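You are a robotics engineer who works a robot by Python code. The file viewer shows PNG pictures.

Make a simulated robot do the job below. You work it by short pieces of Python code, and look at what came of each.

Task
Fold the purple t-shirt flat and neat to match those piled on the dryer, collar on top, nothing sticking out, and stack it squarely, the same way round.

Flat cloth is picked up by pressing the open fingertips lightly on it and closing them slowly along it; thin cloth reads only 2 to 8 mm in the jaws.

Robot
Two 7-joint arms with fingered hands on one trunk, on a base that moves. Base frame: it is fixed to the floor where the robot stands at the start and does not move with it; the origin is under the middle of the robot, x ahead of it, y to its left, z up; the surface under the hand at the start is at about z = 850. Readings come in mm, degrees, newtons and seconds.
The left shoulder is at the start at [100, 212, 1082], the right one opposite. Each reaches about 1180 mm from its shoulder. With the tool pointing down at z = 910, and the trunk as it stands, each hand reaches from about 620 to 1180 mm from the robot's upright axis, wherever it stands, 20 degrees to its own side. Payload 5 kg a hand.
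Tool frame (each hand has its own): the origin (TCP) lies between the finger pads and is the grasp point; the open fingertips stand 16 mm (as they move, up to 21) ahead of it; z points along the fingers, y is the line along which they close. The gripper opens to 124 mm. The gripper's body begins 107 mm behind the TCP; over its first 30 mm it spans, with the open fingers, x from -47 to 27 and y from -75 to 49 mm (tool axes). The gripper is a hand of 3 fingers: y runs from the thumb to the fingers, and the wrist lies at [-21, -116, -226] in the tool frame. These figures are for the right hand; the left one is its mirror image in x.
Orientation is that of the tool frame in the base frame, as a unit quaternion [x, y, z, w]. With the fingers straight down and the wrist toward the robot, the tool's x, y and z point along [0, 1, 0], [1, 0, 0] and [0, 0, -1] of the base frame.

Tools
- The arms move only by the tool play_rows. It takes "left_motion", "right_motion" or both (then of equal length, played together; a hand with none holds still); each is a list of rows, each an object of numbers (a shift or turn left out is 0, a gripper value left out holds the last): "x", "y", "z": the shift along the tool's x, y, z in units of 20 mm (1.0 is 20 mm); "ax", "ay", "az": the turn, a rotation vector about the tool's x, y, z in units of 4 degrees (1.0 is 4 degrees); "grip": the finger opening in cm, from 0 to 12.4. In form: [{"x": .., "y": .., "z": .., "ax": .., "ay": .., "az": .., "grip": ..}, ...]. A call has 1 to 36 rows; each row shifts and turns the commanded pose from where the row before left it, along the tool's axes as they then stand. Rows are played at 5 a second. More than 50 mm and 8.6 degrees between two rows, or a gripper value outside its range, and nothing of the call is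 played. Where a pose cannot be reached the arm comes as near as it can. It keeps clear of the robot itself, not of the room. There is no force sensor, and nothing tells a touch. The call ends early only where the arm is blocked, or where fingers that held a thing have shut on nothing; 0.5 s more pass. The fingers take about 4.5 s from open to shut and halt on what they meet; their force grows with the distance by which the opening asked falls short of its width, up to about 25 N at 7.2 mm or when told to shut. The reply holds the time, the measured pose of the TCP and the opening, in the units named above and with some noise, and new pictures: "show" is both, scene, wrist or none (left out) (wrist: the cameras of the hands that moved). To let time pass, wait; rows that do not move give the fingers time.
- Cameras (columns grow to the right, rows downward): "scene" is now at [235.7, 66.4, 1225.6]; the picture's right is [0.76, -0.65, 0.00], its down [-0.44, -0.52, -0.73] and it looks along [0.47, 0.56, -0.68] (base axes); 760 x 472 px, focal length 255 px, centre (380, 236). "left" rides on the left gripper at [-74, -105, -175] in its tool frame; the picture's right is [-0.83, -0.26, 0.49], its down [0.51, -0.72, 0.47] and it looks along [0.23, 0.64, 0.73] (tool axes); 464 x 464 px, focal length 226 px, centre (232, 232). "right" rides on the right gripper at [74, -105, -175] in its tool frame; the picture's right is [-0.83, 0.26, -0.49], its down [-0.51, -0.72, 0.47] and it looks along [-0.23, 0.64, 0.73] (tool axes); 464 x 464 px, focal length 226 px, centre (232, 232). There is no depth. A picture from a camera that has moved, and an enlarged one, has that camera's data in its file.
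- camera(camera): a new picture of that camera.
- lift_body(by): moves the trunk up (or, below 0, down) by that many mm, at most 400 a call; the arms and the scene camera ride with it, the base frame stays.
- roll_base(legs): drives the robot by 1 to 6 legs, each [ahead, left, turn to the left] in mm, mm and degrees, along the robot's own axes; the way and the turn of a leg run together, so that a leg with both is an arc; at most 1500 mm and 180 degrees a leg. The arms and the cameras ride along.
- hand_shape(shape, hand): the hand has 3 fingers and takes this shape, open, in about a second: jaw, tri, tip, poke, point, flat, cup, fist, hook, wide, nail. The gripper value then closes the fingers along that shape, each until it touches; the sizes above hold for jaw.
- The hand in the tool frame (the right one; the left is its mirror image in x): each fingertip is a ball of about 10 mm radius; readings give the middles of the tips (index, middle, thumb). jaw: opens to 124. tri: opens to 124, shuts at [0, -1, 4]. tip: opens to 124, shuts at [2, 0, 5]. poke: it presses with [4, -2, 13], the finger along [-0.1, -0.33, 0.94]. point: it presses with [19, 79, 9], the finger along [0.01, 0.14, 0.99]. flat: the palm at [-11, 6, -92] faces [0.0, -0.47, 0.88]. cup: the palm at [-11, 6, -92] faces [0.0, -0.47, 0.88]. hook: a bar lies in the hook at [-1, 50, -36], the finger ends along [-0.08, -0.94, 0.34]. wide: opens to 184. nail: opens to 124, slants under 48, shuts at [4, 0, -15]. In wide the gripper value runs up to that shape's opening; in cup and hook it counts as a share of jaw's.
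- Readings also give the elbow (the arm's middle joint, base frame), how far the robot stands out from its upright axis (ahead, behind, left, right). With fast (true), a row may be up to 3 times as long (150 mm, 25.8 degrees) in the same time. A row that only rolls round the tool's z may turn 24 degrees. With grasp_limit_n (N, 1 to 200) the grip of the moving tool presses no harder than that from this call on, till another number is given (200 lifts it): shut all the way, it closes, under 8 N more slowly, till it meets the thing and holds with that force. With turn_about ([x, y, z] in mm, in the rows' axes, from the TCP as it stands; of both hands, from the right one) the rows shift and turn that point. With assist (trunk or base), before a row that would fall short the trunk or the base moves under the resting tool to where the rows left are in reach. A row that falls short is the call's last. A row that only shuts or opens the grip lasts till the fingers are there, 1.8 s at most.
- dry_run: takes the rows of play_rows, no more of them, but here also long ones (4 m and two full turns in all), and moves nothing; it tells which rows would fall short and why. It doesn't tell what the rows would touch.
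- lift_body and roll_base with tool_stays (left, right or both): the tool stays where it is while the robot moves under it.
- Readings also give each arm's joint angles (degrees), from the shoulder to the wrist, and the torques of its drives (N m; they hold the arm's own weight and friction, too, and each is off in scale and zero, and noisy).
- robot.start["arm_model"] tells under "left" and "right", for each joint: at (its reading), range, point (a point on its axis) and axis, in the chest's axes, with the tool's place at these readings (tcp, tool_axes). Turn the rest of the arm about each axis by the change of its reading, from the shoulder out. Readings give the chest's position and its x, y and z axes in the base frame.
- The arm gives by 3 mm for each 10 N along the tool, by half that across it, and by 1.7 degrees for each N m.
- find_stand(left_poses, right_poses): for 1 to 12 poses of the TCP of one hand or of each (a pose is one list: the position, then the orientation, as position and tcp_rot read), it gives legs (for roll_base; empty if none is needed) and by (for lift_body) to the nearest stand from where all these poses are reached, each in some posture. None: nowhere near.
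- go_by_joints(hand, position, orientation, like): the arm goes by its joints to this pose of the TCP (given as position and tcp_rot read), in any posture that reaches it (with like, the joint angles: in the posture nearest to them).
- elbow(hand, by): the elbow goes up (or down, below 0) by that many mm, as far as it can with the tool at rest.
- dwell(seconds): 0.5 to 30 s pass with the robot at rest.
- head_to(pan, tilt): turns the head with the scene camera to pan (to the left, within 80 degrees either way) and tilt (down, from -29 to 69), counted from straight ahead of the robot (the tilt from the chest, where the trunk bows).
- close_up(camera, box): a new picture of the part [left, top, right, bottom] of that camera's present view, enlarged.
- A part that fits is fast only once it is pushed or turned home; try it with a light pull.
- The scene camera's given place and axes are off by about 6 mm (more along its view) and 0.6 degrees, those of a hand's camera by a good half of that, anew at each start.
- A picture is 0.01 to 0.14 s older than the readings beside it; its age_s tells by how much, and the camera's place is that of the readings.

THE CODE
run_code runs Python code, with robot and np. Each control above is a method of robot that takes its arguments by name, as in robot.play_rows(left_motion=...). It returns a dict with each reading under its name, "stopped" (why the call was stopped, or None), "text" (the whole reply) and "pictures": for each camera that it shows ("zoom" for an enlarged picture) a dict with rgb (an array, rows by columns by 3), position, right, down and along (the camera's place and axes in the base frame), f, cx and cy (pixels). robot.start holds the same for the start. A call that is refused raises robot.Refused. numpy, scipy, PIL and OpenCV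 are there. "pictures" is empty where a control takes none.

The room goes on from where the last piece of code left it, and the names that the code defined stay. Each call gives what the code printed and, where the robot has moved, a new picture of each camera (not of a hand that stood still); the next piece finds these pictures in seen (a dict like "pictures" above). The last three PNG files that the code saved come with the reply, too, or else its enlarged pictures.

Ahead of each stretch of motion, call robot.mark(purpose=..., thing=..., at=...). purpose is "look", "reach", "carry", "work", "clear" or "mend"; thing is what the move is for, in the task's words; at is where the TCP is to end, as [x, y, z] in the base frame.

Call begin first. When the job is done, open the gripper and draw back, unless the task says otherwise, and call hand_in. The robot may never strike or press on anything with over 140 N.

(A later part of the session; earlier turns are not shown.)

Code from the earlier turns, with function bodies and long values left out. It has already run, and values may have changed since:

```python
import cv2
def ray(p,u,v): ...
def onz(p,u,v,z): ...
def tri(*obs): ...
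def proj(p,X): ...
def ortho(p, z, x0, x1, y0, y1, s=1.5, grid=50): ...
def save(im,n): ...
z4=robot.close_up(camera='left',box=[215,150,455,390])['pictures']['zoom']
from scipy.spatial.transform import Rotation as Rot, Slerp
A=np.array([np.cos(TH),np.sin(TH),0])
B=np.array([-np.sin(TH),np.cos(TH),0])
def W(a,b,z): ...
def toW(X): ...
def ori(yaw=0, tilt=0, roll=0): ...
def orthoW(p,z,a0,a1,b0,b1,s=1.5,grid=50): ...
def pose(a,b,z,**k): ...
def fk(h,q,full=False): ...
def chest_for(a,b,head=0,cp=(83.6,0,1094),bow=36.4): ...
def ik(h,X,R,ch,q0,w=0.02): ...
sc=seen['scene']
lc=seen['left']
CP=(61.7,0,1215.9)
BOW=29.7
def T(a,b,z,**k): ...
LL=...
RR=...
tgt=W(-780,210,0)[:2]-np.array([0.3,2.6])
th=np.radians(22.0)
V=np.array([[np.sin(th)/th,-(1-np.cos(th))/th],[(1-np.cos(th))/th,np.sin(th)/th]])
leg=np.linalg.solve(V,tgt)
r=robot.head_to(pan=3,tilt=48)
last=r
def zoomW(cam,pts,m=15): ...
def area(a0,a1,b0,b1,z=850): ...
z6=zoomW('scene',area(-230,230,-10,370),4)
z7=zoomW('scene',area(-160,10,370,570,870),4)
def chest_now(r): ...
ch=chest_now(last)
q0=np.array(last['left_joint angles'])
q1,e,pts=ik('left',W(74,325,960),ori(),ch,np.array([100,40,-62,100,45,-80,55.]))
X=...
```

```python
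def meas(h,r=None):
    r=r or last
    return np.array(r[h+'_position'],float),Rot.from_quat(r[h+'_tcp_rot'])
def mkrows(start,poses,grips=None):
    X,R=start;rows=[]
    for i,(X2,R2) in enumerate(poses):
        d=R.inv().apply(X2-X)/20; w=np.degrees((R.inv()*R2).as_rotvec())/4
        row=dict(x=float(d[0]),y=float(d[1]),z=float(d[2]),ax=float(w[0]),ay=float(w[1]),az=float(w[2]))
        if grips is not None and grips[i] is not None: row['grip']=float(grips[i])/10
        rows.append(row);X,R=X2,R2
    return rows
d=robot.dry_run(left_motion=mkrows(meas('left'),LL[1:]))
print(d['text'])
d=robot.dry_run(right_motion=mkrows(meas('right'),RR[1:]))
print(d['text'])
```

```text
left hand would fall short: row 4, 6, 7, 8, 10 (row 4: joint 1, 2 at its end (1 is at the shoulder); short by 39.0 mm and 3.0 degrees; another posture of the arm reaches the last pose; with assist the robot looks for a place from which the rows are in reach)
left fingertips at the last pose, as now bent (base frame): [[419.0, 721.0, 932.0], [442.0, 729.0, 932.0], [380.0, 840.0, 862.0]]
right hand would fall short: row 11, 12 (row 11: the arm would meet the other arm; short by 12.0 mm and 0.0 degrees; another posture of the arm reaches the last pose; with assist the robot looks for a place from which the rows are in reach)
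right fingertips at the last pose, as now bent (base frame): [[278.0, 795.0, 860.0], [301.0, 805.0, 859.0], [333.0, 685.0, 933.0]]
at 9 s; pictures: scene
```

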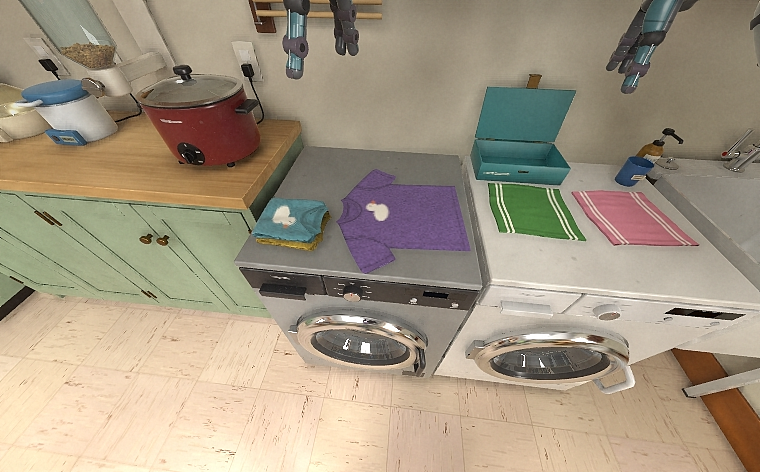

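```python
robot.mark(purpose='reach',thing='purple t-shirt, far shoulder',at=[float(v) for v in W(71,315,865)])
Xt=W(55,315,1030)
q1,e,pts=ik('left',Xt,ori(),ch,np.array([100,40,-62,100,45,-80,55.]))
try:
    last=robot.go_by_joints(hand='left',position=[float(v) for v in Xt],orientation=[float(v) for v in ori().as_quat()],like=[float(v) for v in q1])
    print(last['text'])
except robot.Refused as ex: print('refused',ex)
```

```text
time: 16.8
left_position: [565.7, 596.3, 1030.5]
left_tcp_rot: [0.555, 0.832, 0.001, -0.001]
left_finger_gap: 123.8
left_shape: jaw
left_fingertips: [[-9.0, 70.5, 4.5], [15.6, 71.9, 4.6], [0.3, -72.7, 2.1]]
left_joint angles: [101.9, 35.7, -59.6, 99.6, 47.4, -90.0, 52.3]
left_joint torques: [39.46, 4.06, 16.85, 3.06, -0.92, 0.9, 0.19]
left_elbow: [95.0, 784.2, 1100.9]
right_position: [762.6, 72.7, 1199.3]
right_tcp_rot: [0.708, 0.706, 0.003, -0.002]
right_finger_gap: 123.8
right_shape: jaw
right_fingertips: [[8.8, 71.5, 4.1], [-16.3, 71.7, 4.8], [0.0, -72.0, 1.8]]
right_joint angles: [103.6, 50.7, -37.0, 91.0, 48.2, -103.4, 39.3]
right_joint torques: [43.42, 3.34, 15.52, 9.37, 0.05, 1.01, 0.32]
right_elbow: [412.0, -203.0, 1147.0]
trunk travel left (down, up): [-401.0, 162.0]
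robot x, y, heading: [-166.4, 179.3, 22.2]
stands out: [930.0, 270.0, 560.0, 660.0]
chest position: [-110.2, 198.4, 1216.6]
chest axes: [[0.8058, 0.3271, -0.4936], [-0.376, 0.9266, 0.0001], [0.4574, 0.1855, 0.8697]]
head pan, tilt: [3.1, 47.9]
at 17 s; pictures: scene, left
```

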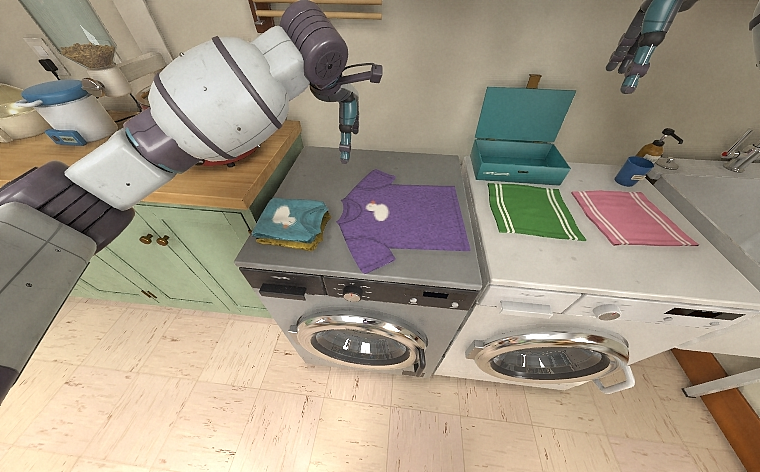

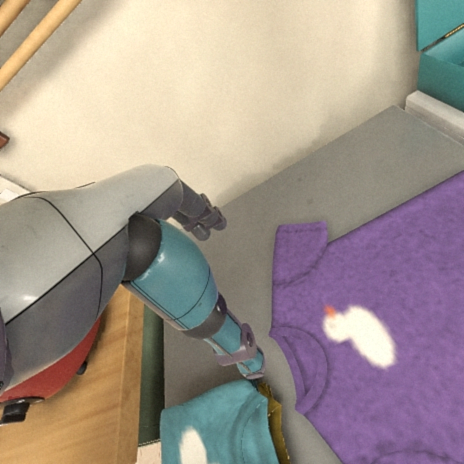

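```python
from scipy.interpolate import PchipInterpolator, CubicSpline
CMD={h:meas(h) for h in ('left','right')}
def path(start,wps,n,ease=True):
    # smooth path through waypoints [(X,R)], n rows
    Xs=np.array([start[0]]+[w[0] for w in wps]);Rs=Rot.concatenate([start[1]]+[w[1] for w in wps])
    dl=np.linalg.norm(np.diff(Xs,axis=0),axis=1)+np.degrees((Rs[:-1].inv()*Rs[1:]).magnitude())*2+1e-3
    t=np.r_[0,np.cumsum(dl)];t/=t[-1]
    u=np.arange(1,n+1)/n
    if ease: u=0.5*u+0.5*(3*u**2-2*u**3)
    u=np.clip(u,0,1)
    X=PchipInterpolator(t,Xs)(u);R=Slerp(t,Rs)(u)
    return [(X[i],R[i]) for i in range(n)]
def rep(r=None):
    r=r or last
    print('t',r['time'],'stopped',r['stopped'])
    for h in ('left','right'):
        X,R=meas(h,r);print(h,'W',toW(X).round(1),'err',(toW(X)-toW(CMD[h][0])).round(1),'roterr',np.degrees((CMD[h][1].inv()*R).as_rotvec()).round(1),'gap',r[h+'_finger_gap'],'tips',r[h+'_fingertips'],'\n   q',r[h+'_joint angles'],'tq',r[h+'_joint torques'])
def play(L=None,R=None,gl=None,gr=None,dry=False,quiet=False,**kw):
    global last
    a={}
    for h,Pp,g in (('left',L,gl),('right',R,gr)):
        if Pp is not None:
            if g is not None and np.isscalar(g): g=[g]*len(Pp)
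            a[h+'_motion']=mkrows(CMD[h],Pp,g)
    if dry: 
        print(robot.dry_run(**a)['text']);return
    last=robot.play_rows(**a,**kw)
    for h,Pp in (('left',L),('right',R)):
        if Pp is not None: CMD[h]=Pp[-1] if last['stopped'] is None else meas(h)
    if last['stopped']: print('STOPPED',last['text'])
    if not quiet: rep()
    return last
n=16
L=path(CMD['left'],[T(71,315,895)],n);R=path(CMD['right'],[T(60,-40,1020,yaw=-5),T(71,22,895)],n)
robot.mark(purpose='reach',thing='purple t-shirt, far fold line at shoulder and hem',at=[float(v) for v in W(71,315,865)])
play(L,R,40,40)
```

```text
t 20.5 stopped None
left W [ 70.9 315.1 894. ] err [-0.1  0.1 -1. ] roterr [ 0.  -0.2  0.3] gap 39.5 tips [[-7.7, 29.0, 4.7], [14.8, 28.8, 5.1], [0.4, -31.4, 4.7]] 
   q [93.5, 35.9, -63.8, 96.3, 40.5, -78.9, 53.3] tq [38.94, 5.38, 17.96, 5.75, -0.83, 1.02, 0.16]
right W [ 70.4  21.2 893.7] err [-0.6 -0.8 -1.3] roterr [-0.2 -0.3  0.3] gap 39.2 tips [[7.8, 28.9, 4.4], [-13.9, 28.7, 4.9], [-0.3, -29.7, 3.3]] 
   q [83.8, 36.9, -49.0, 97.0, 37.0, -81.7, 42.6] tq [45.97, 4.2, 17.16, 11.65, 0.05, 1.43, 0.37]
at 21 s; pictures: scene, right, left
```

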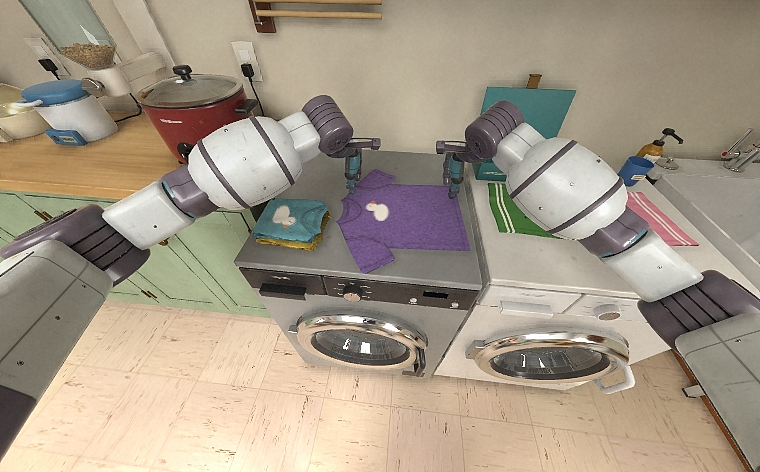

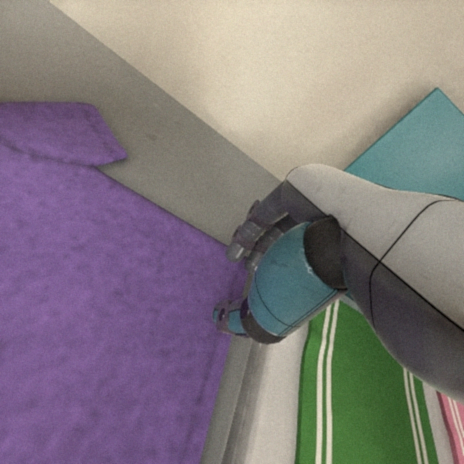

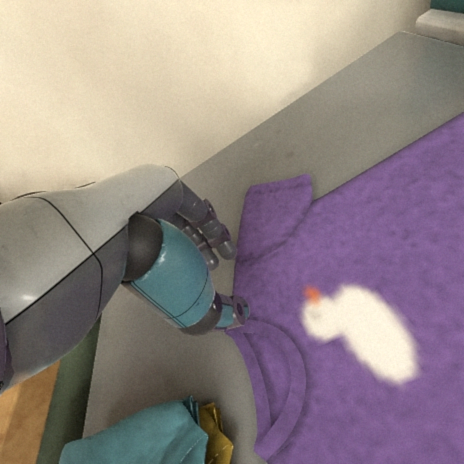

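```python
lc=seen['left'];rc=seen['right']
for nm,o in {'pit_far':((lc,311,201),(rc,93,165),(z6,350,87)),'cuff_bot':((lc,311,176),(rc,128,157),(z6,367,57))}.items():
    X,e=tri(*o[:2]);print(nm,toW(X).round(1),e);X,e=tri(*o);print(nm,toW(X).round(1),e)
X,e=tri((lc,313,295),(z6,281,156));print('beak',toW(X),e)
X,e=tri((lc,313,295),(z4,111,215));print('beak LL',toW(X),e)
X,e=tri((lc,257,459),(z4,110,336));print('col near LL',toW(X),e)
save(np.hstack([orthoW(lc,848,-100,260,160,420,1.8),orthoW(rc,848,-100,260,-60,260,1.8)]),'a.png')
```

```text
pit_far [144.3 205.2 838. ] [0.7, 0.7]
pit_far [143.4 204.5 839.4] [1.3, 0.5, 1.1]
cuff_bot [181.9 185.9 837.8] [2.3, 2.3]
cuff_bot [179.5 186.8 842.7] [3.8, 2.4, 3.8]
beak [ 39.22779113 256.93069183 846.9       ] [0.1, 0.1]
beak LL [ 39.30111103 258.9542096  851.        ] [2.7, 2.7]
col near LL [-52.40762185 353.95909534 852.3       ] [1.8, 1.8]
at 21 s; pictures: a.png
```

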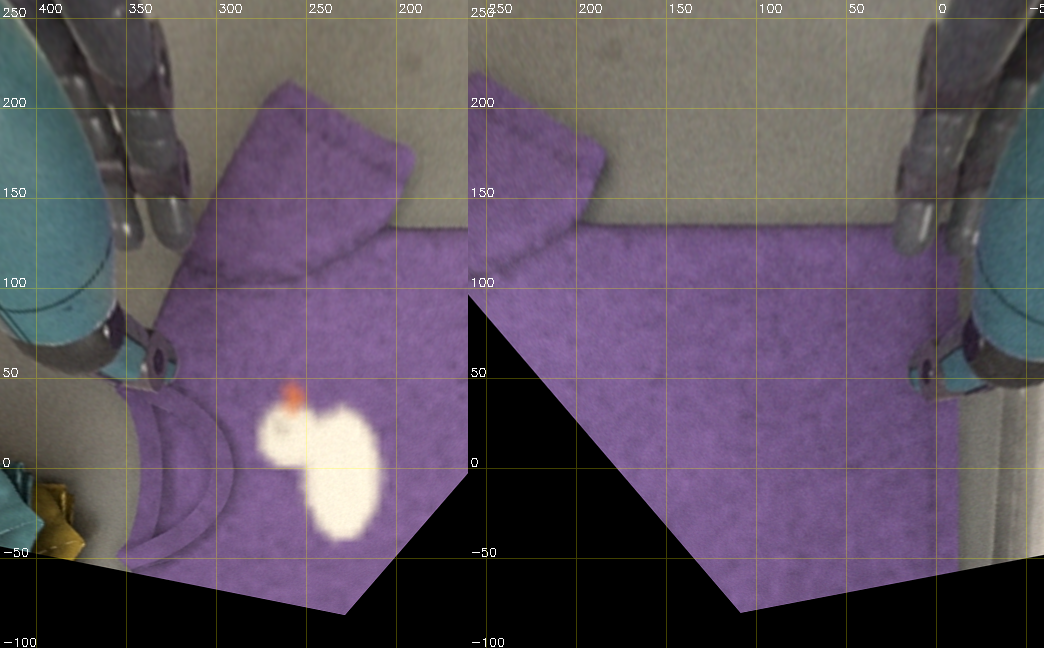

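```python
def tipsB(h,r=None):
    r=r or last
    X,R=meas(h,r);return X+R.apply(np.array(r[h+'_fingertips']))
def tipview(cam,h,m=40,size=460,draw=True):
    tp=tipsB(h);z=zoomW(cam,list(tp),m);im=np.ascontiguousarray(z['rgb']).copy()
    if draw:
        for t in tp:
            u,v=proj(z,t);rad=10*z['f']/((t-z['position'])@z['along'])
            cv2.circle(im,(int(u),int(v)),int(rad),(255,255,0),1)
    return cv2.resize(im,(int(im.shape[1]*size/im.shape[0]),size))
save(np.hstack([tipview('left','left'),tipview('right','right')]),'a.png')
save(np.hstack([tipview('scene','left',22),tipview('scene','right',22)]),'b.png')
```

```text
at 21 s; pictures: a.png, b.png
```

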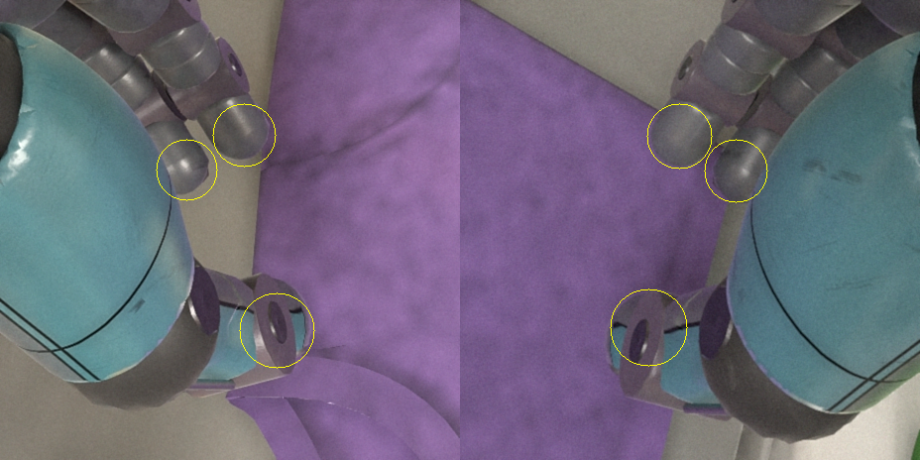

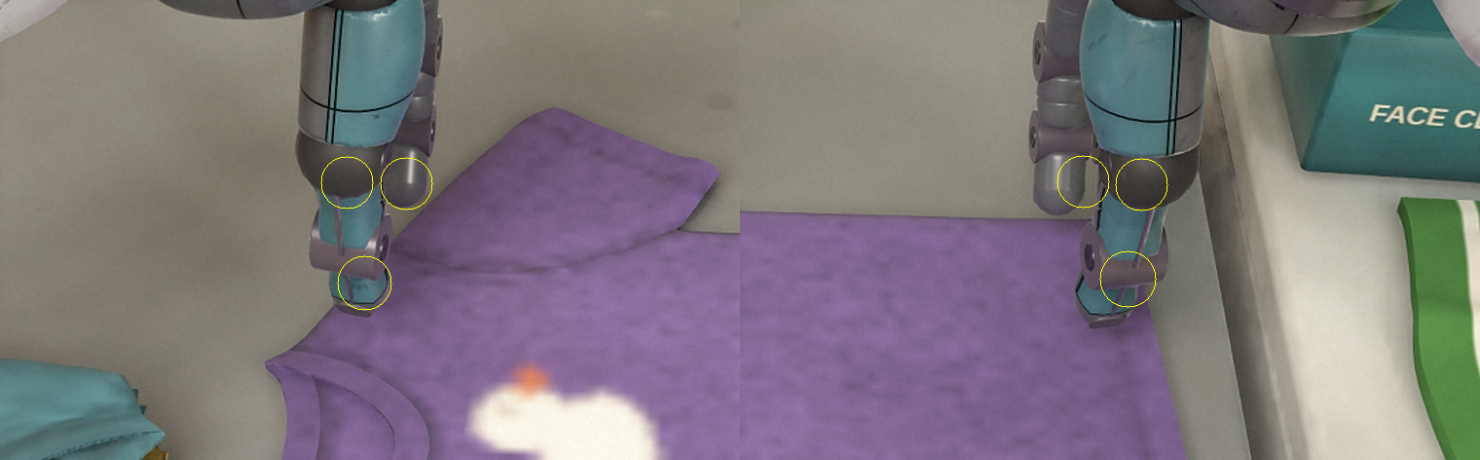

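```python
def jac(h,r):
    q=np.array(r[h+'_joint angles']);c,C=chest_now(r);X0,_=fk(h,q);J=[]
    for i in range(7):
        dq=q.copy();dq[i]+=.1;J.append(C@(fk(h,dq)[0]-X0)/np.radians(.1)/1000)
    return np.array(J)
def force(h,r,r0):
    dt=np.array(r[h+'_joint torques'])-np.array(r0[h+'_joint torques'])
    J=jac(h,r);w=np.array([1,1,1,1,3,3,3.])
    F=-np.linalg.lstsq(J*w[:,None],dt*w,rcond=None)[0]
    return np.array([F@A,F@B,F[2]]).round(1)
def st(r0):
    print(' | '.join(f"{h} z {toW(meas(h)[0])[2]:.1f} err {(toW(meas(h)[0])-toW(CMD[h][0])).round(1)} F {force(h,last,r0)} gap {last[h+'_finger_gap']} tz {[t[2] for t in last[h+'_fingertips']]}" for h in ('left','right')))
play(path(CMD['left'],[T(71,313,869)],4),path(CMD['right'],[T(71,14,869)],4),quiet=True);r0=last;st(r0)
zl=zr=869
for k in range(3):
    zl-=3;zr-=3
    play([T(71,313,zl)],[T(71,14,zr)],quiet=True);st(r0)
    if min(force(h,last,r0)[2] for h in ('left','right'))>4: break
save(np.hstack([tipview('scene','left',22,draw=False),tipview('scene','right',22,draw=False)]),'b.png')
```

```text
left z 868.2 err [-0.1  0.1 -0.8] F [ 0.  0. -0.] gap 39.5 tz [4.7, 5.1, 4.7] | right z 868.2 err [-0.3 -0.4 -0.8] F [ 0.  0. -0.] gap 39.2 tz [4.4, 4.9, 3.3]
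left z 865.3 err [-0.3  0.1 -0.7] F [ 1.4  0.1 -0.8] gap 39.5 tz [4.7, 5.1, 4.7] | right z 866.4 err [-0.3 -0.4  0.4] F [ 1.8 -0.6  1.9] gap 39.2 tz [4.4, 4.9, 3.3]
left z 864.2 err [-0.7  0.6  1.2] F [1.1 0.3 2.1] gap 39.2 tz [4.7, 5.1, 3.4] | right z 865.9 err [-0.5 -0.4  2.9] F [ 2.6 -0.2  4. ] gap 39.5 tz [4.4, 4.9, 3.3]
left z 863.3 err [-1.4  0.1  3.3] F [0.9 0.2 5.6] gap 40.2 tz [4.7, 5.1, 3.0] | right z 865.4 err [-0.7 -0.1  5.4] F [ 2.  -0.8  9.5] gap 42.5 tz [4.4, 5.6, 2.4]
at 23 s; pictures: scene, right, left, b.png
```

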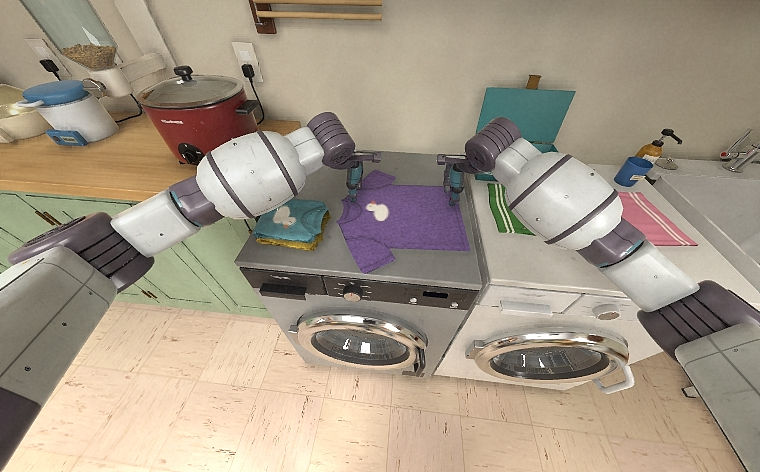

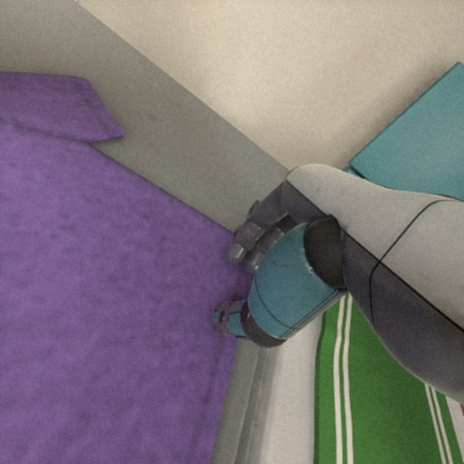

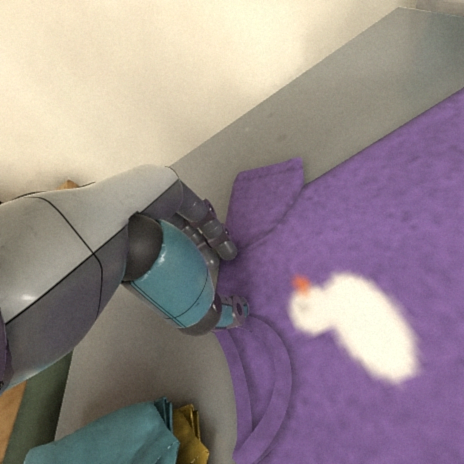

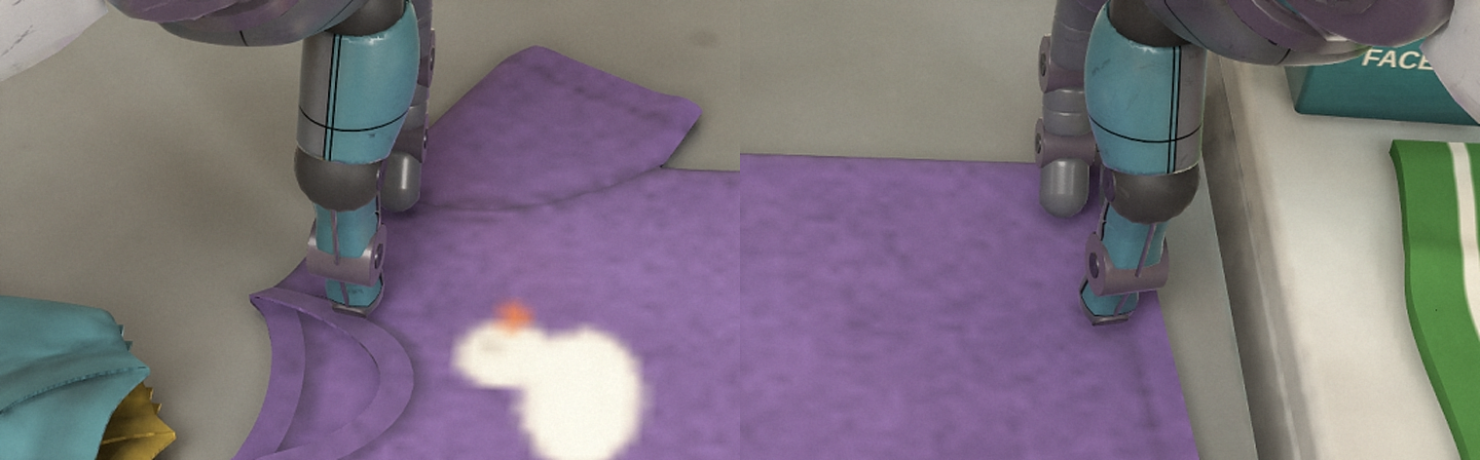

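```python
robot.mark(purpose='work',thing='purple t-shirt, pinch the far fold line',at=[float(v) for v in W(71,313,862)])
g=[36,32,28,24,20,16,12,6,0,0,0]
play([T(71,313,860)]*len(g),[T(71,14,862)]*len(g),g,g);st(r0)
save(np.hstack([tipview('scene','left',22,draw=False),tipview('scene','right',22,draw=False)]),'b.png')
save(np.hstack([tipview('left','left',60,draw=False),tipview('right','right',60,draw=False)]),'a.png')
```

```text
t 26.6 stopped None
left W [ 70.2 313.1 862.1] err [-0.8  0.1  2.1] roterr [-0.4 -0.3  0.3] gap 5.5 tips [[-8.1, 10.7, 4.2], [15.1, 7.9, 2.8], [-1.6, -6.6, 0.6]] 
   q [91.6, 35.7, -65.1, 95.4, 38.6, -76.3, 54.3] tq [34.75, 5.54, 15.23, 4.49, -0.26, 0.35, 0.04]
right W [ 70.3  14.2 864.6] err [-0.7  0.2  2.6] roterr [-0.4 -0.2  0.3] gap 5.8 tips [[7.3, 11.0, 4.0], [-14.7, 7.6, 2.2], [1.0, -5.8, 1.6]] 
   q [81.4, 37.3, -49.0, 96.1, 35.7, -78.8, 42.3] tq [41.44, 8.89, 14.81, 11.28, 0.18, 0.4, 0.19]
left z 862.1 err [-0.8  0.1  2.1] F [ 1.3 -0.5  4.5] gap 5.5 tz [4.2, 2.8, 0.6] | right z 864.6 err [-0.7  0.2  2.6] F [3.7 2.3 3.4] gap 5.8 tz [4.0, 2.2, 1.6]
at 27 s; pictures: scene, right, left, b.png, a.png
```

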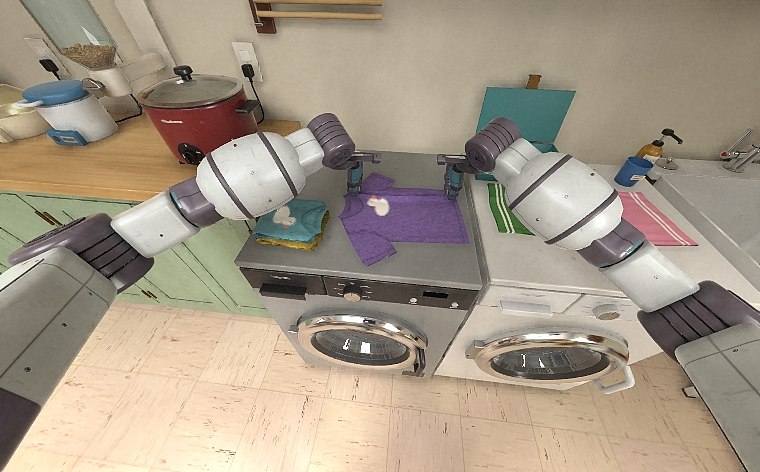

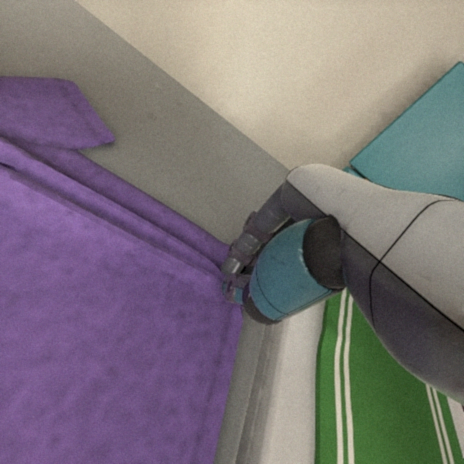

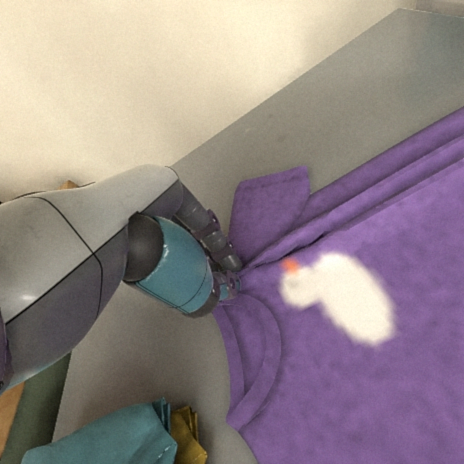

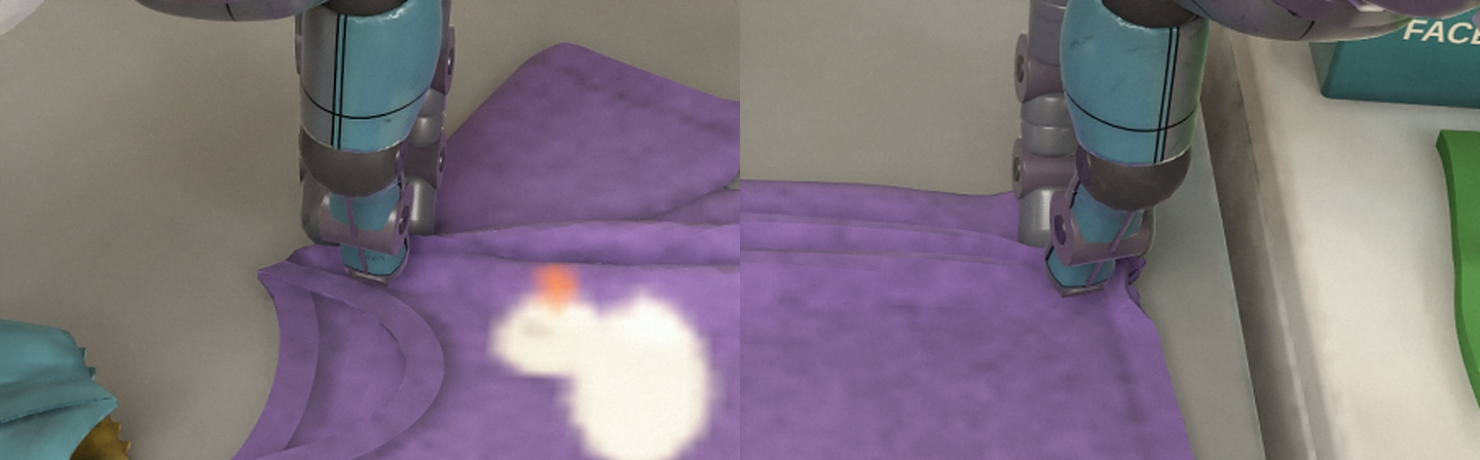

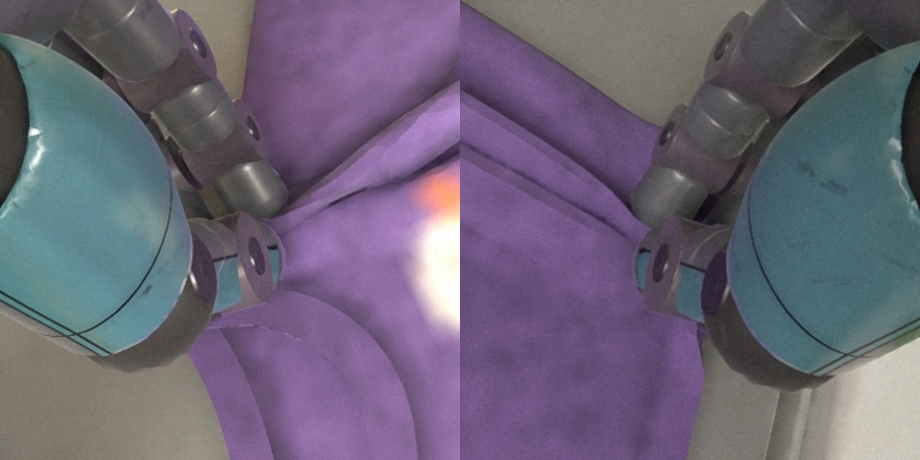

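```python
robot.mark(purpose='work',thing='purple t-shirt, lift by the fold line to turn it over with one side folded',at=[float(v) for v in W(110,314,1180)])
n=9
play(path(CMD['left'],[T(75,314,990)],n),path(CMD['right'],[T(75,13,992)],n))
z=zoomW('scene',area(-200,150,-20,380)+[W(75,0,1020),W(75,350,1020)],5);save(z['rgb'],'a.png')
```

```text
t 28.9 stopped None
left W [ 74.4 314.  988.7] err [-0.6  0.  -1.3] roterr [-0.  -0.3  0.3] gap 1.2 tips [[-11.5, 10.6, 5.4], [14.7, 4.1, 3.7], [-2.1, -6.4, 1.4]] 
   q [99.6, 35.1, -60.8, 96.6, 45.6, -85.4, 51.2] tq [40.1, 3.55, 17.25, 3.37, -0.88, 0.95, 0.11]
right W [ 74.4  12.8 991.8] err [-0.6 -0.2 -0.2] roterr [-0.2 -0.1  0.3] gap 5.2 tips [[7.3, 11.0, 4.0], [-14.7, 7.6, 2.2], [1.0, -5.8, 1.6]] 
   q [90.9, 37.0, -46.9, 97.3, 42.2, -88.5, 40.9] tq [48.18, 4.42, 16.15, 10.99, -0.14, 1.07, 0.46]
at 29 s; pictures: scene, right, left, a.png
```

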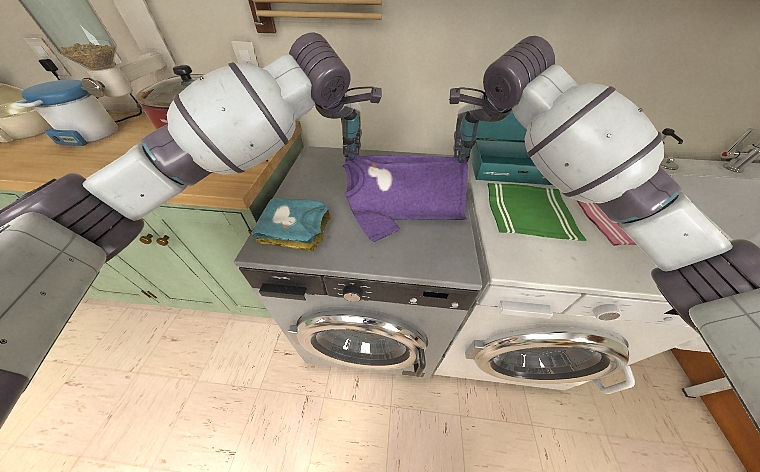

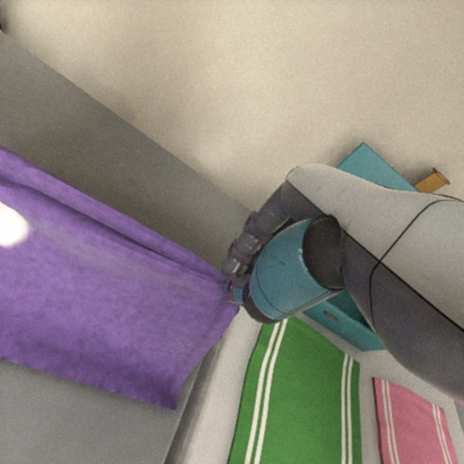

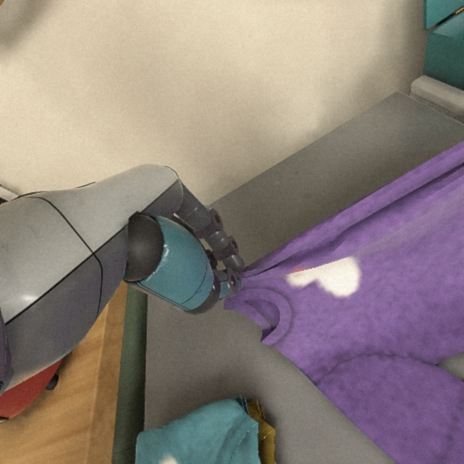

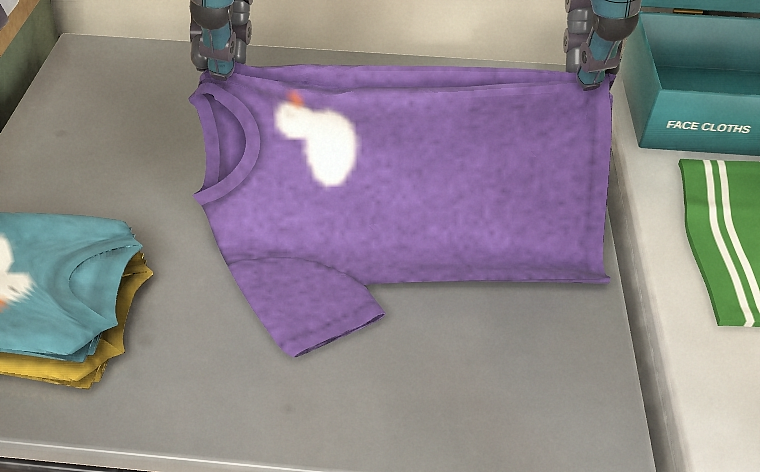

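```python
robot.mark(purpose='work',thing='purple t-shirt, lift clear to turn it over',at=[float(v) for v in W(270,314,1160)])
n=16
L=path(CMD['left'],[T(160,314,1095,tilt=5),T(270,314,1160,tilt=12)],n);R=path(CMD['right'],[T(160,13,1097,tilt=5),T(270,13,1162,tilt=12)],n)
d=robot.dry_run(left_motion=mkrows(CMD['left'],L),right_motion=mkrows(CMD['right'],R));print(d['text'])
if 'short' not in d['text']:
    play(L,R)
    z=zoomW('scene',area(150,300,-20,380)+[W(270,0,1190),W(270,350,1190)],5);save(z['rgb'],'a.png')
```

```text
every row is in reach
left fingertips at the last pose, as now bent (base frame): [[780.0, 671.0, 1157.0], [764.0, 692.0, 1157.0], [760.0, 672.0, 1156.0]]
right fingertips at the last pose, as now bent (base frame): [[886.0, 410.0, 1160.0], [892.0, 387.0, 1162.0], [873.0, 397.0, 1160.0]]
t 33.3 stopped None
left W [ 269.   314.  1159.9] err [-1.   0.  -0.1] roterr [-0.  -0.4  0.4] gap 1.2 tips [[-11.5, 10.6, 5.4], [14.7, 4.1, 3.7], [-2.1, -6.4, 1.4]] 
   q [115.5, 20.4, -59.4, 61.0, 44.2, -72.0, 34.3] tq [47.67, 1.47, 14.27, 4.92, -0.8, 1.58, 0.15]
right W [ 269.2   13.  1162.1] err [-0.8  0.   0.1] roterr [ 0.1 -0.  -0.3] gap 5.2 tips [[7.3, 11.0, 4.0], [-14.7, 7.6, 2.2], [1.0, -5.8, 1.6]] 
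   q [110.2, 21.8, -46.0, 61.4, 38.6, -75.0, 24.5] tq [58.05, -0.91, 11.93, 12.24, 0.46, 1.43, 0.31]
at 34 s; pictures: scene, right, left, a.png
```

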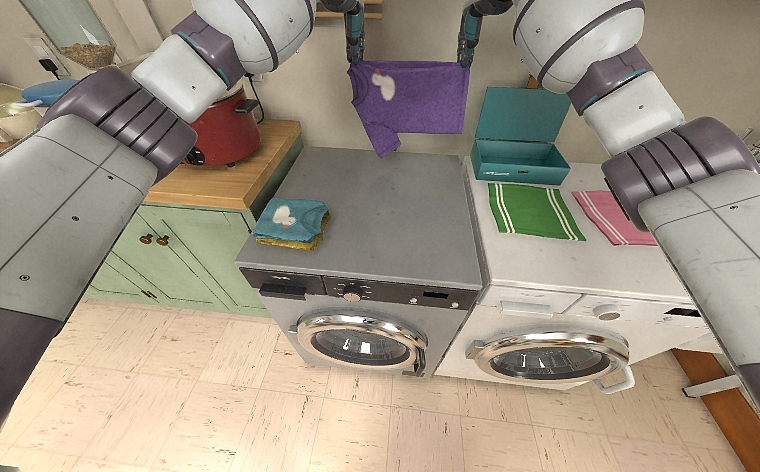

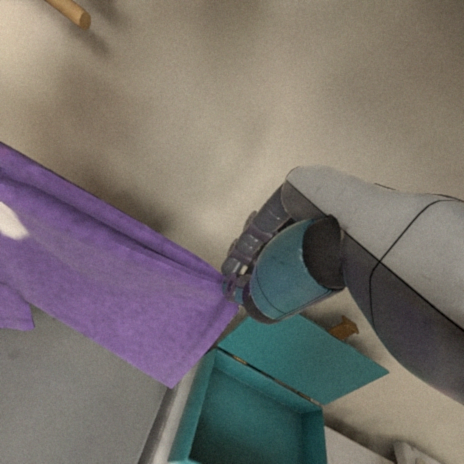

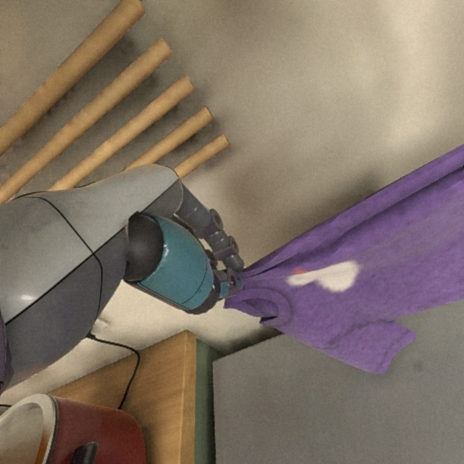

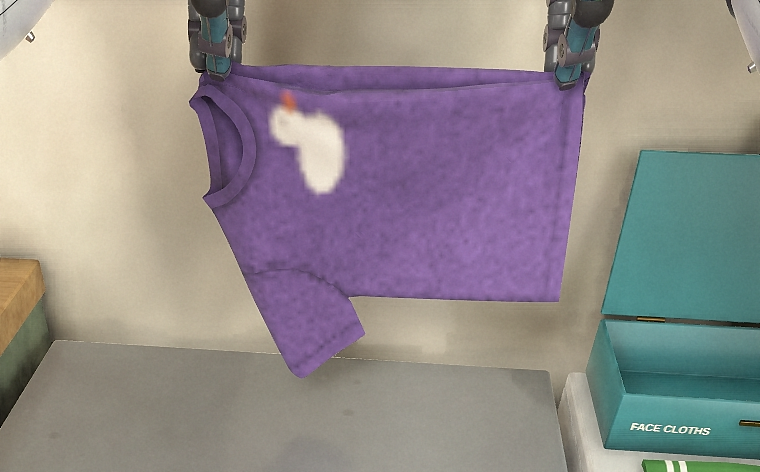

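```python
lc=seen['left'];rc=seen['right']
for nm,o in {'tip':((z,302,378),(lc,385,374)),'cuffbot':((z,365,336),(lc,416,337)),'hem':((z,559,301),(rc,171,389)),'colnear':((z,204,199),(lc,261,321))}.items():
    X,e=tri(*o);print(nm,toW(X).round(1),e)
```

```text
tip [223.  237.2 889. ] [2.6, 2.6]
cuffbot [238.4 176.8 929.4] [1.0, 1.0]
hem [222.8 -12.4 979.8] [4.4, 4.4]
colnear [ 286.5  337.3 1041.5] [1.8, 1.8]
at 34 s; pictures: none, as the robot has not moved
```

```python
z=zoomW('scene',area(150,300,-20,380)+[W(270,0,1190),W(270,350,1190)],5);save(z['rgb'],'a.png')
lc=robot.camera(camera='left')['pictures']['left'];rc=robot.camera(camera='right')['pictures']['right']
save(np.hstack([lc['rgb'],rc['rgb']]),'b.png')
```

```text
at 35 s; pictures: a.png, b.png
```

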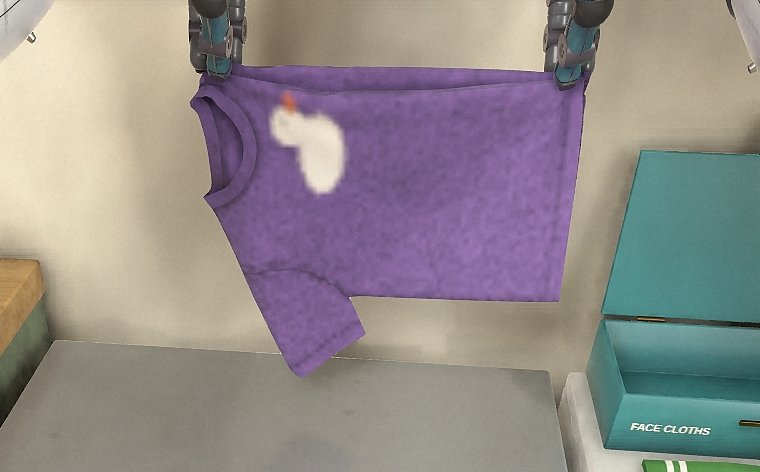

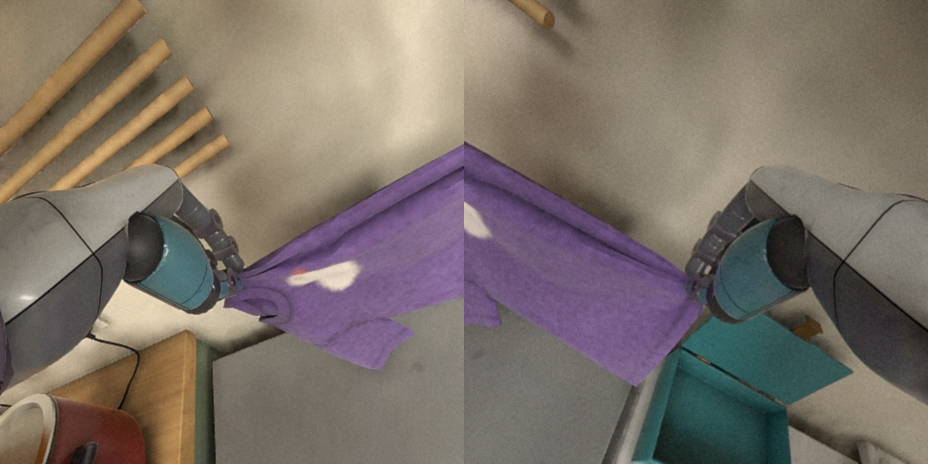

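```python
robot.mark(purpose='work',thing='purple t-shirt, lay it front-down with the first side folded in',at=[float(v) for v in W(-35,318,872)])
wp=[(264,1135,13),(228,1108,15),(145,1035,20),(55,945,26),(-22,885,30)]
n=28
L=path(CMD['left'],[T(a,316,z_,tilt=t) for a,z_,t in wp],n);R=path(CMD['right'],[T(a,15,z_+2,tilt=t) for a,z_,t in wp],n)
d=robot.dry_run(left_motion=mkrows(CMD['left'],L),right_motion=mkrows(CMD['right'],R));print(d['text'])
if 'short' not in d['text']:
    play(L,R)
    z=zoomW('scene',area(-80,300,-20,380),5);save(z['rgb'],'a.png');save(orthoW(z,850,-100,340,-60,420,1.8),'b.png')
```

```text
every row is in reach
left fingertips at the last pose, as now bent (base frame): [[509.0, 562.0, 886.0], [493.0, 584.0, 884.0], [490.0, 565.0, 880.0]]
right fingertips at the last pose, as now bent (base frame): [[616.0, 301.0, 889.0], [621.0, 278.0, 889.0], [603.0, 288.0, 883.0]]
t 40.7 stopped None
left W [-22.6 316.5 884.5] err [-0.6  0.5 -0.5] roterr [-0.1 -0.1  0.2] gap 1.2 tips [[-11.5, 10.6, 5.4], [14.7, 4.1, 3.7], [-2.1, -6.4, 1.4]] 
   q [79.0, 46.5, -67.6, 122.2, -0.9, -73.1, 75.0] tq [28.76, 8.73, 16.24, 7.17, -1.4, 0.46, 0.15]
right W [-22.4  14.7 887.2] err [-0.4 -0.3  0.2] roterr [-0.1  0.1 -0.1] gap 4.2 tips [[7.3, 11.0, 4.0], [-16.5, 7.2, 2.8], [1.3, -4.8, 1.7]] 
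   q [63.1, 49.0, -47.1, 123.0, 1.6, -65.9, 62.7] tq [32.14, 11.95, 16.06, 13.81, -0.64, 1.08, 0.39]
at 41 s; pictures: scene, right, left, a.png, b.png
```

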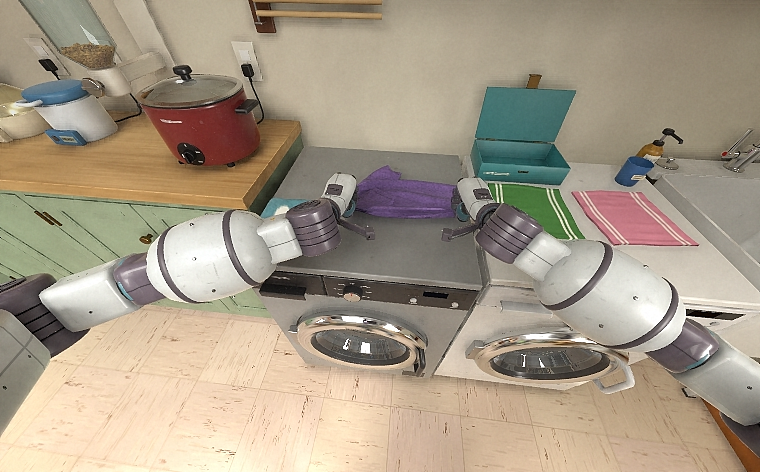

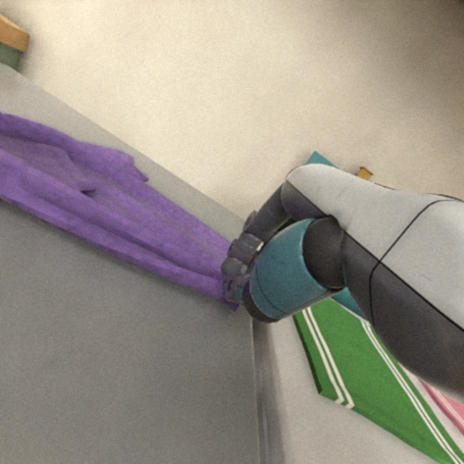

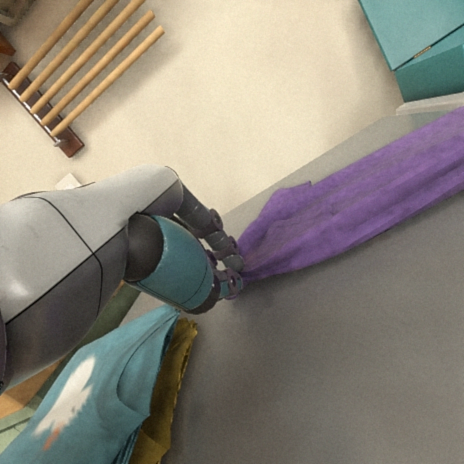

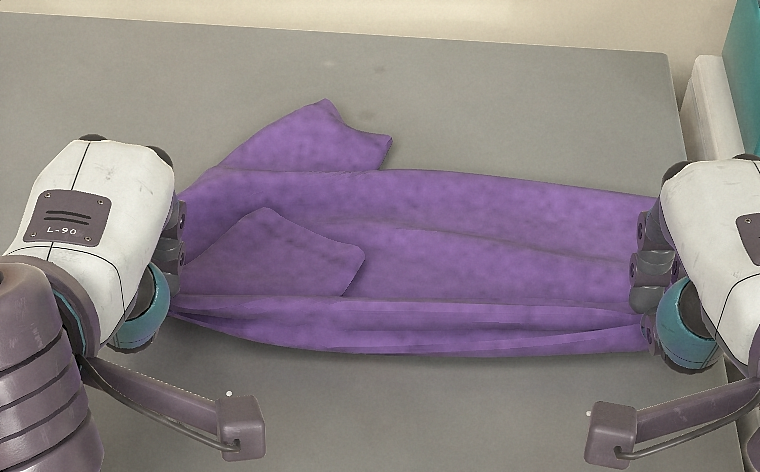

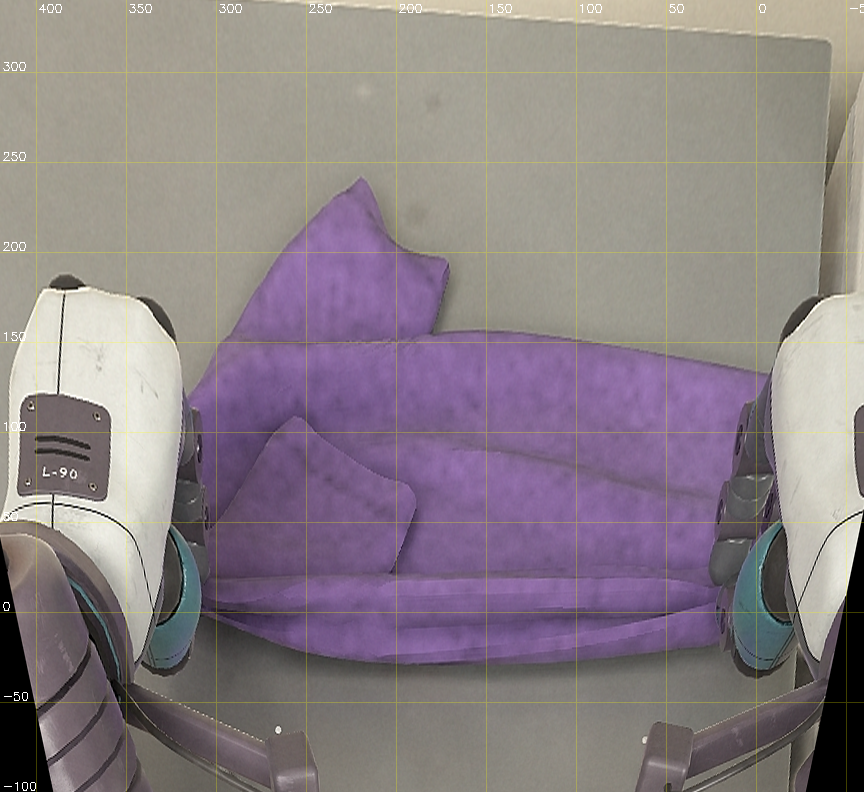

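```python
za=zoomW('scene',area(110,250,150,330),3);save(za['rgb'],'a.png')
zb=zoomW('scene',area(-30,200,-10,170),3);save(zb['rgb'],'b.png')
zc=zoomW('right',area(0,250,0,300),10);zd=zoomW('left',area(0,250,100,330),10);save(np.hstack([zd['rgb'],zc['rgb']]),'c.png')
```

```text
at 41 s; pictures: a.png, b.png, c.png
```

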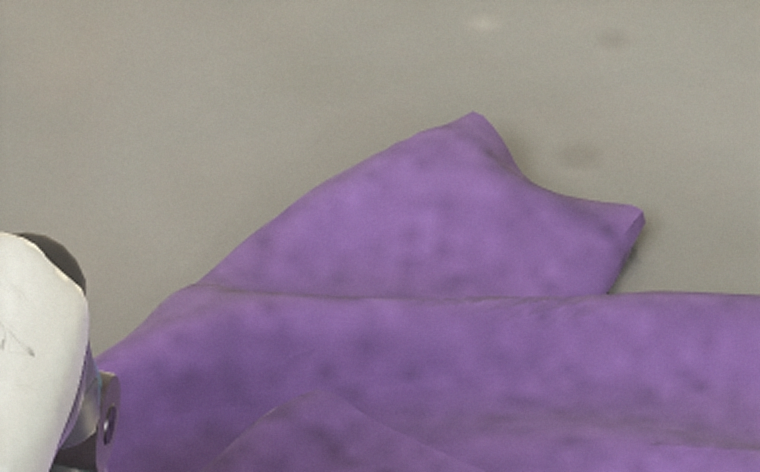

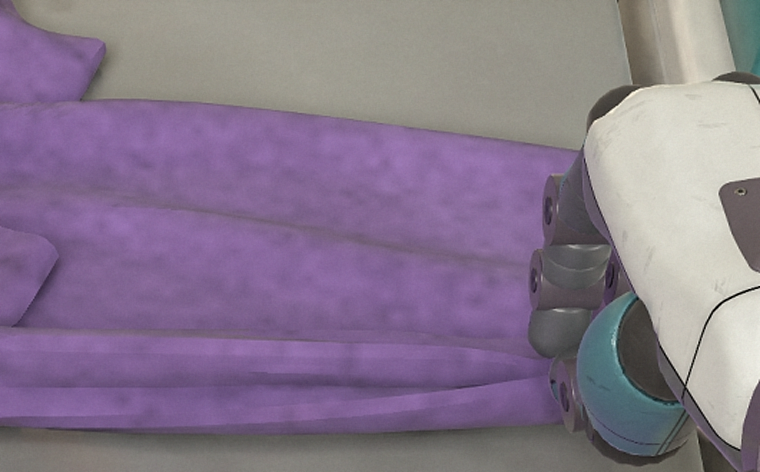

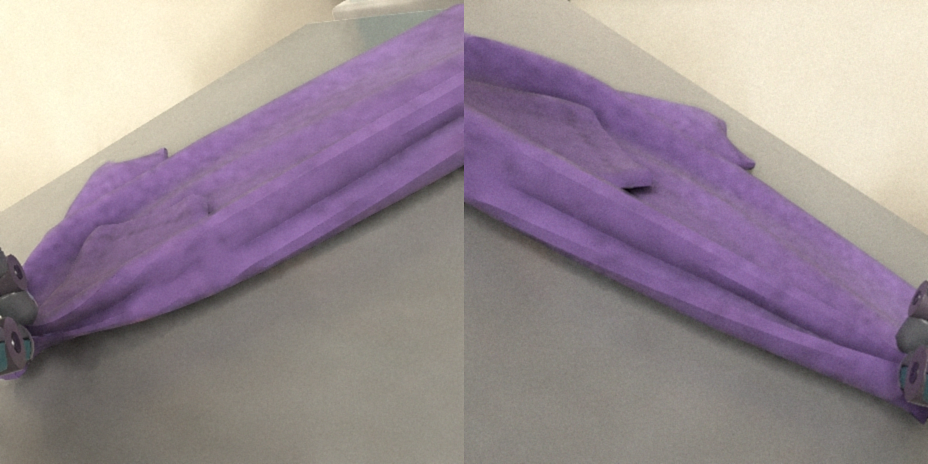

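```python
robot.mark(purpose='mend',thing='purple t-shirt, draw out the tucked-under edge',at=[float(v) for v in W(-95,318,915)])
wp=[(-50,905,28),(-90,915,25)]
n=9
L=path(CMD['left'],[T(a,318,z_,tilt=t) for a,z_,t in wp],n);R=path(CMD['right'],[T(a,17,z_+2,tilt=t) for a,z_,t in wp],n)
def ok(L=None,R=None):
    a={}
    if L is not None:a['left_motion']=mkrows(CMD['left'],L)
    if R is not None:a['right_motion']=mkrows(CMD['right'],R)
    t=robot.dry_run(**a)['text']
    if 'short' in t: print(t);return False
    return True
def look(a0=-150,a1=280,b0=-30,b1=400,zz=850):
    global z
    z=zoomW('scene',area(a0,a1,b0,b1),3);save(z['rgb'],'a.png');save(orthoW(z,zz,a0-10,a1+10,b0-10,b1+10,min(900/(a1-a0+20),950/(b1-b0+20))),'b.png')
if ok(L,R):
    play(L,R);look()
```

```text
t 43.1 stopped None
left W [-90.3 318.7 914.9] err [-0.3  0.7 -0.1] roterr [ 0.3 -0.5  0.3] gap 1.2 tips [[-11.5, 10.6, 5.4], [14.7, 4.1, 3.7], [-2.1, -6.4, 1.4]] 
   q [79.8, 49.4, -65.7, 132.0, 7.2, -81.7, 73.5] tq [27.17, 9.05, 15.58, 6.39, -1.45, 0.51, 0.18]
right W [-90.8  16.7 916.9] err [-0.8 -0.3 -0.1] roterr [ 0.3  0.  -0. ] gap 4.2 tips [[7.3, 11.0, 4.0], [-16.5, 7.2, 2.8], [1.3, -4.8, 1.7]] 
   q [63.8, 52.7, -46.0, 132.7, 9.5, -75.6, 62.3] tq [29.84, 11.79, 14.93, 10.74, -0.61, 0.8, 0.31]
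at 43 s; pictures: scene, right, left, a.png, b.png
```

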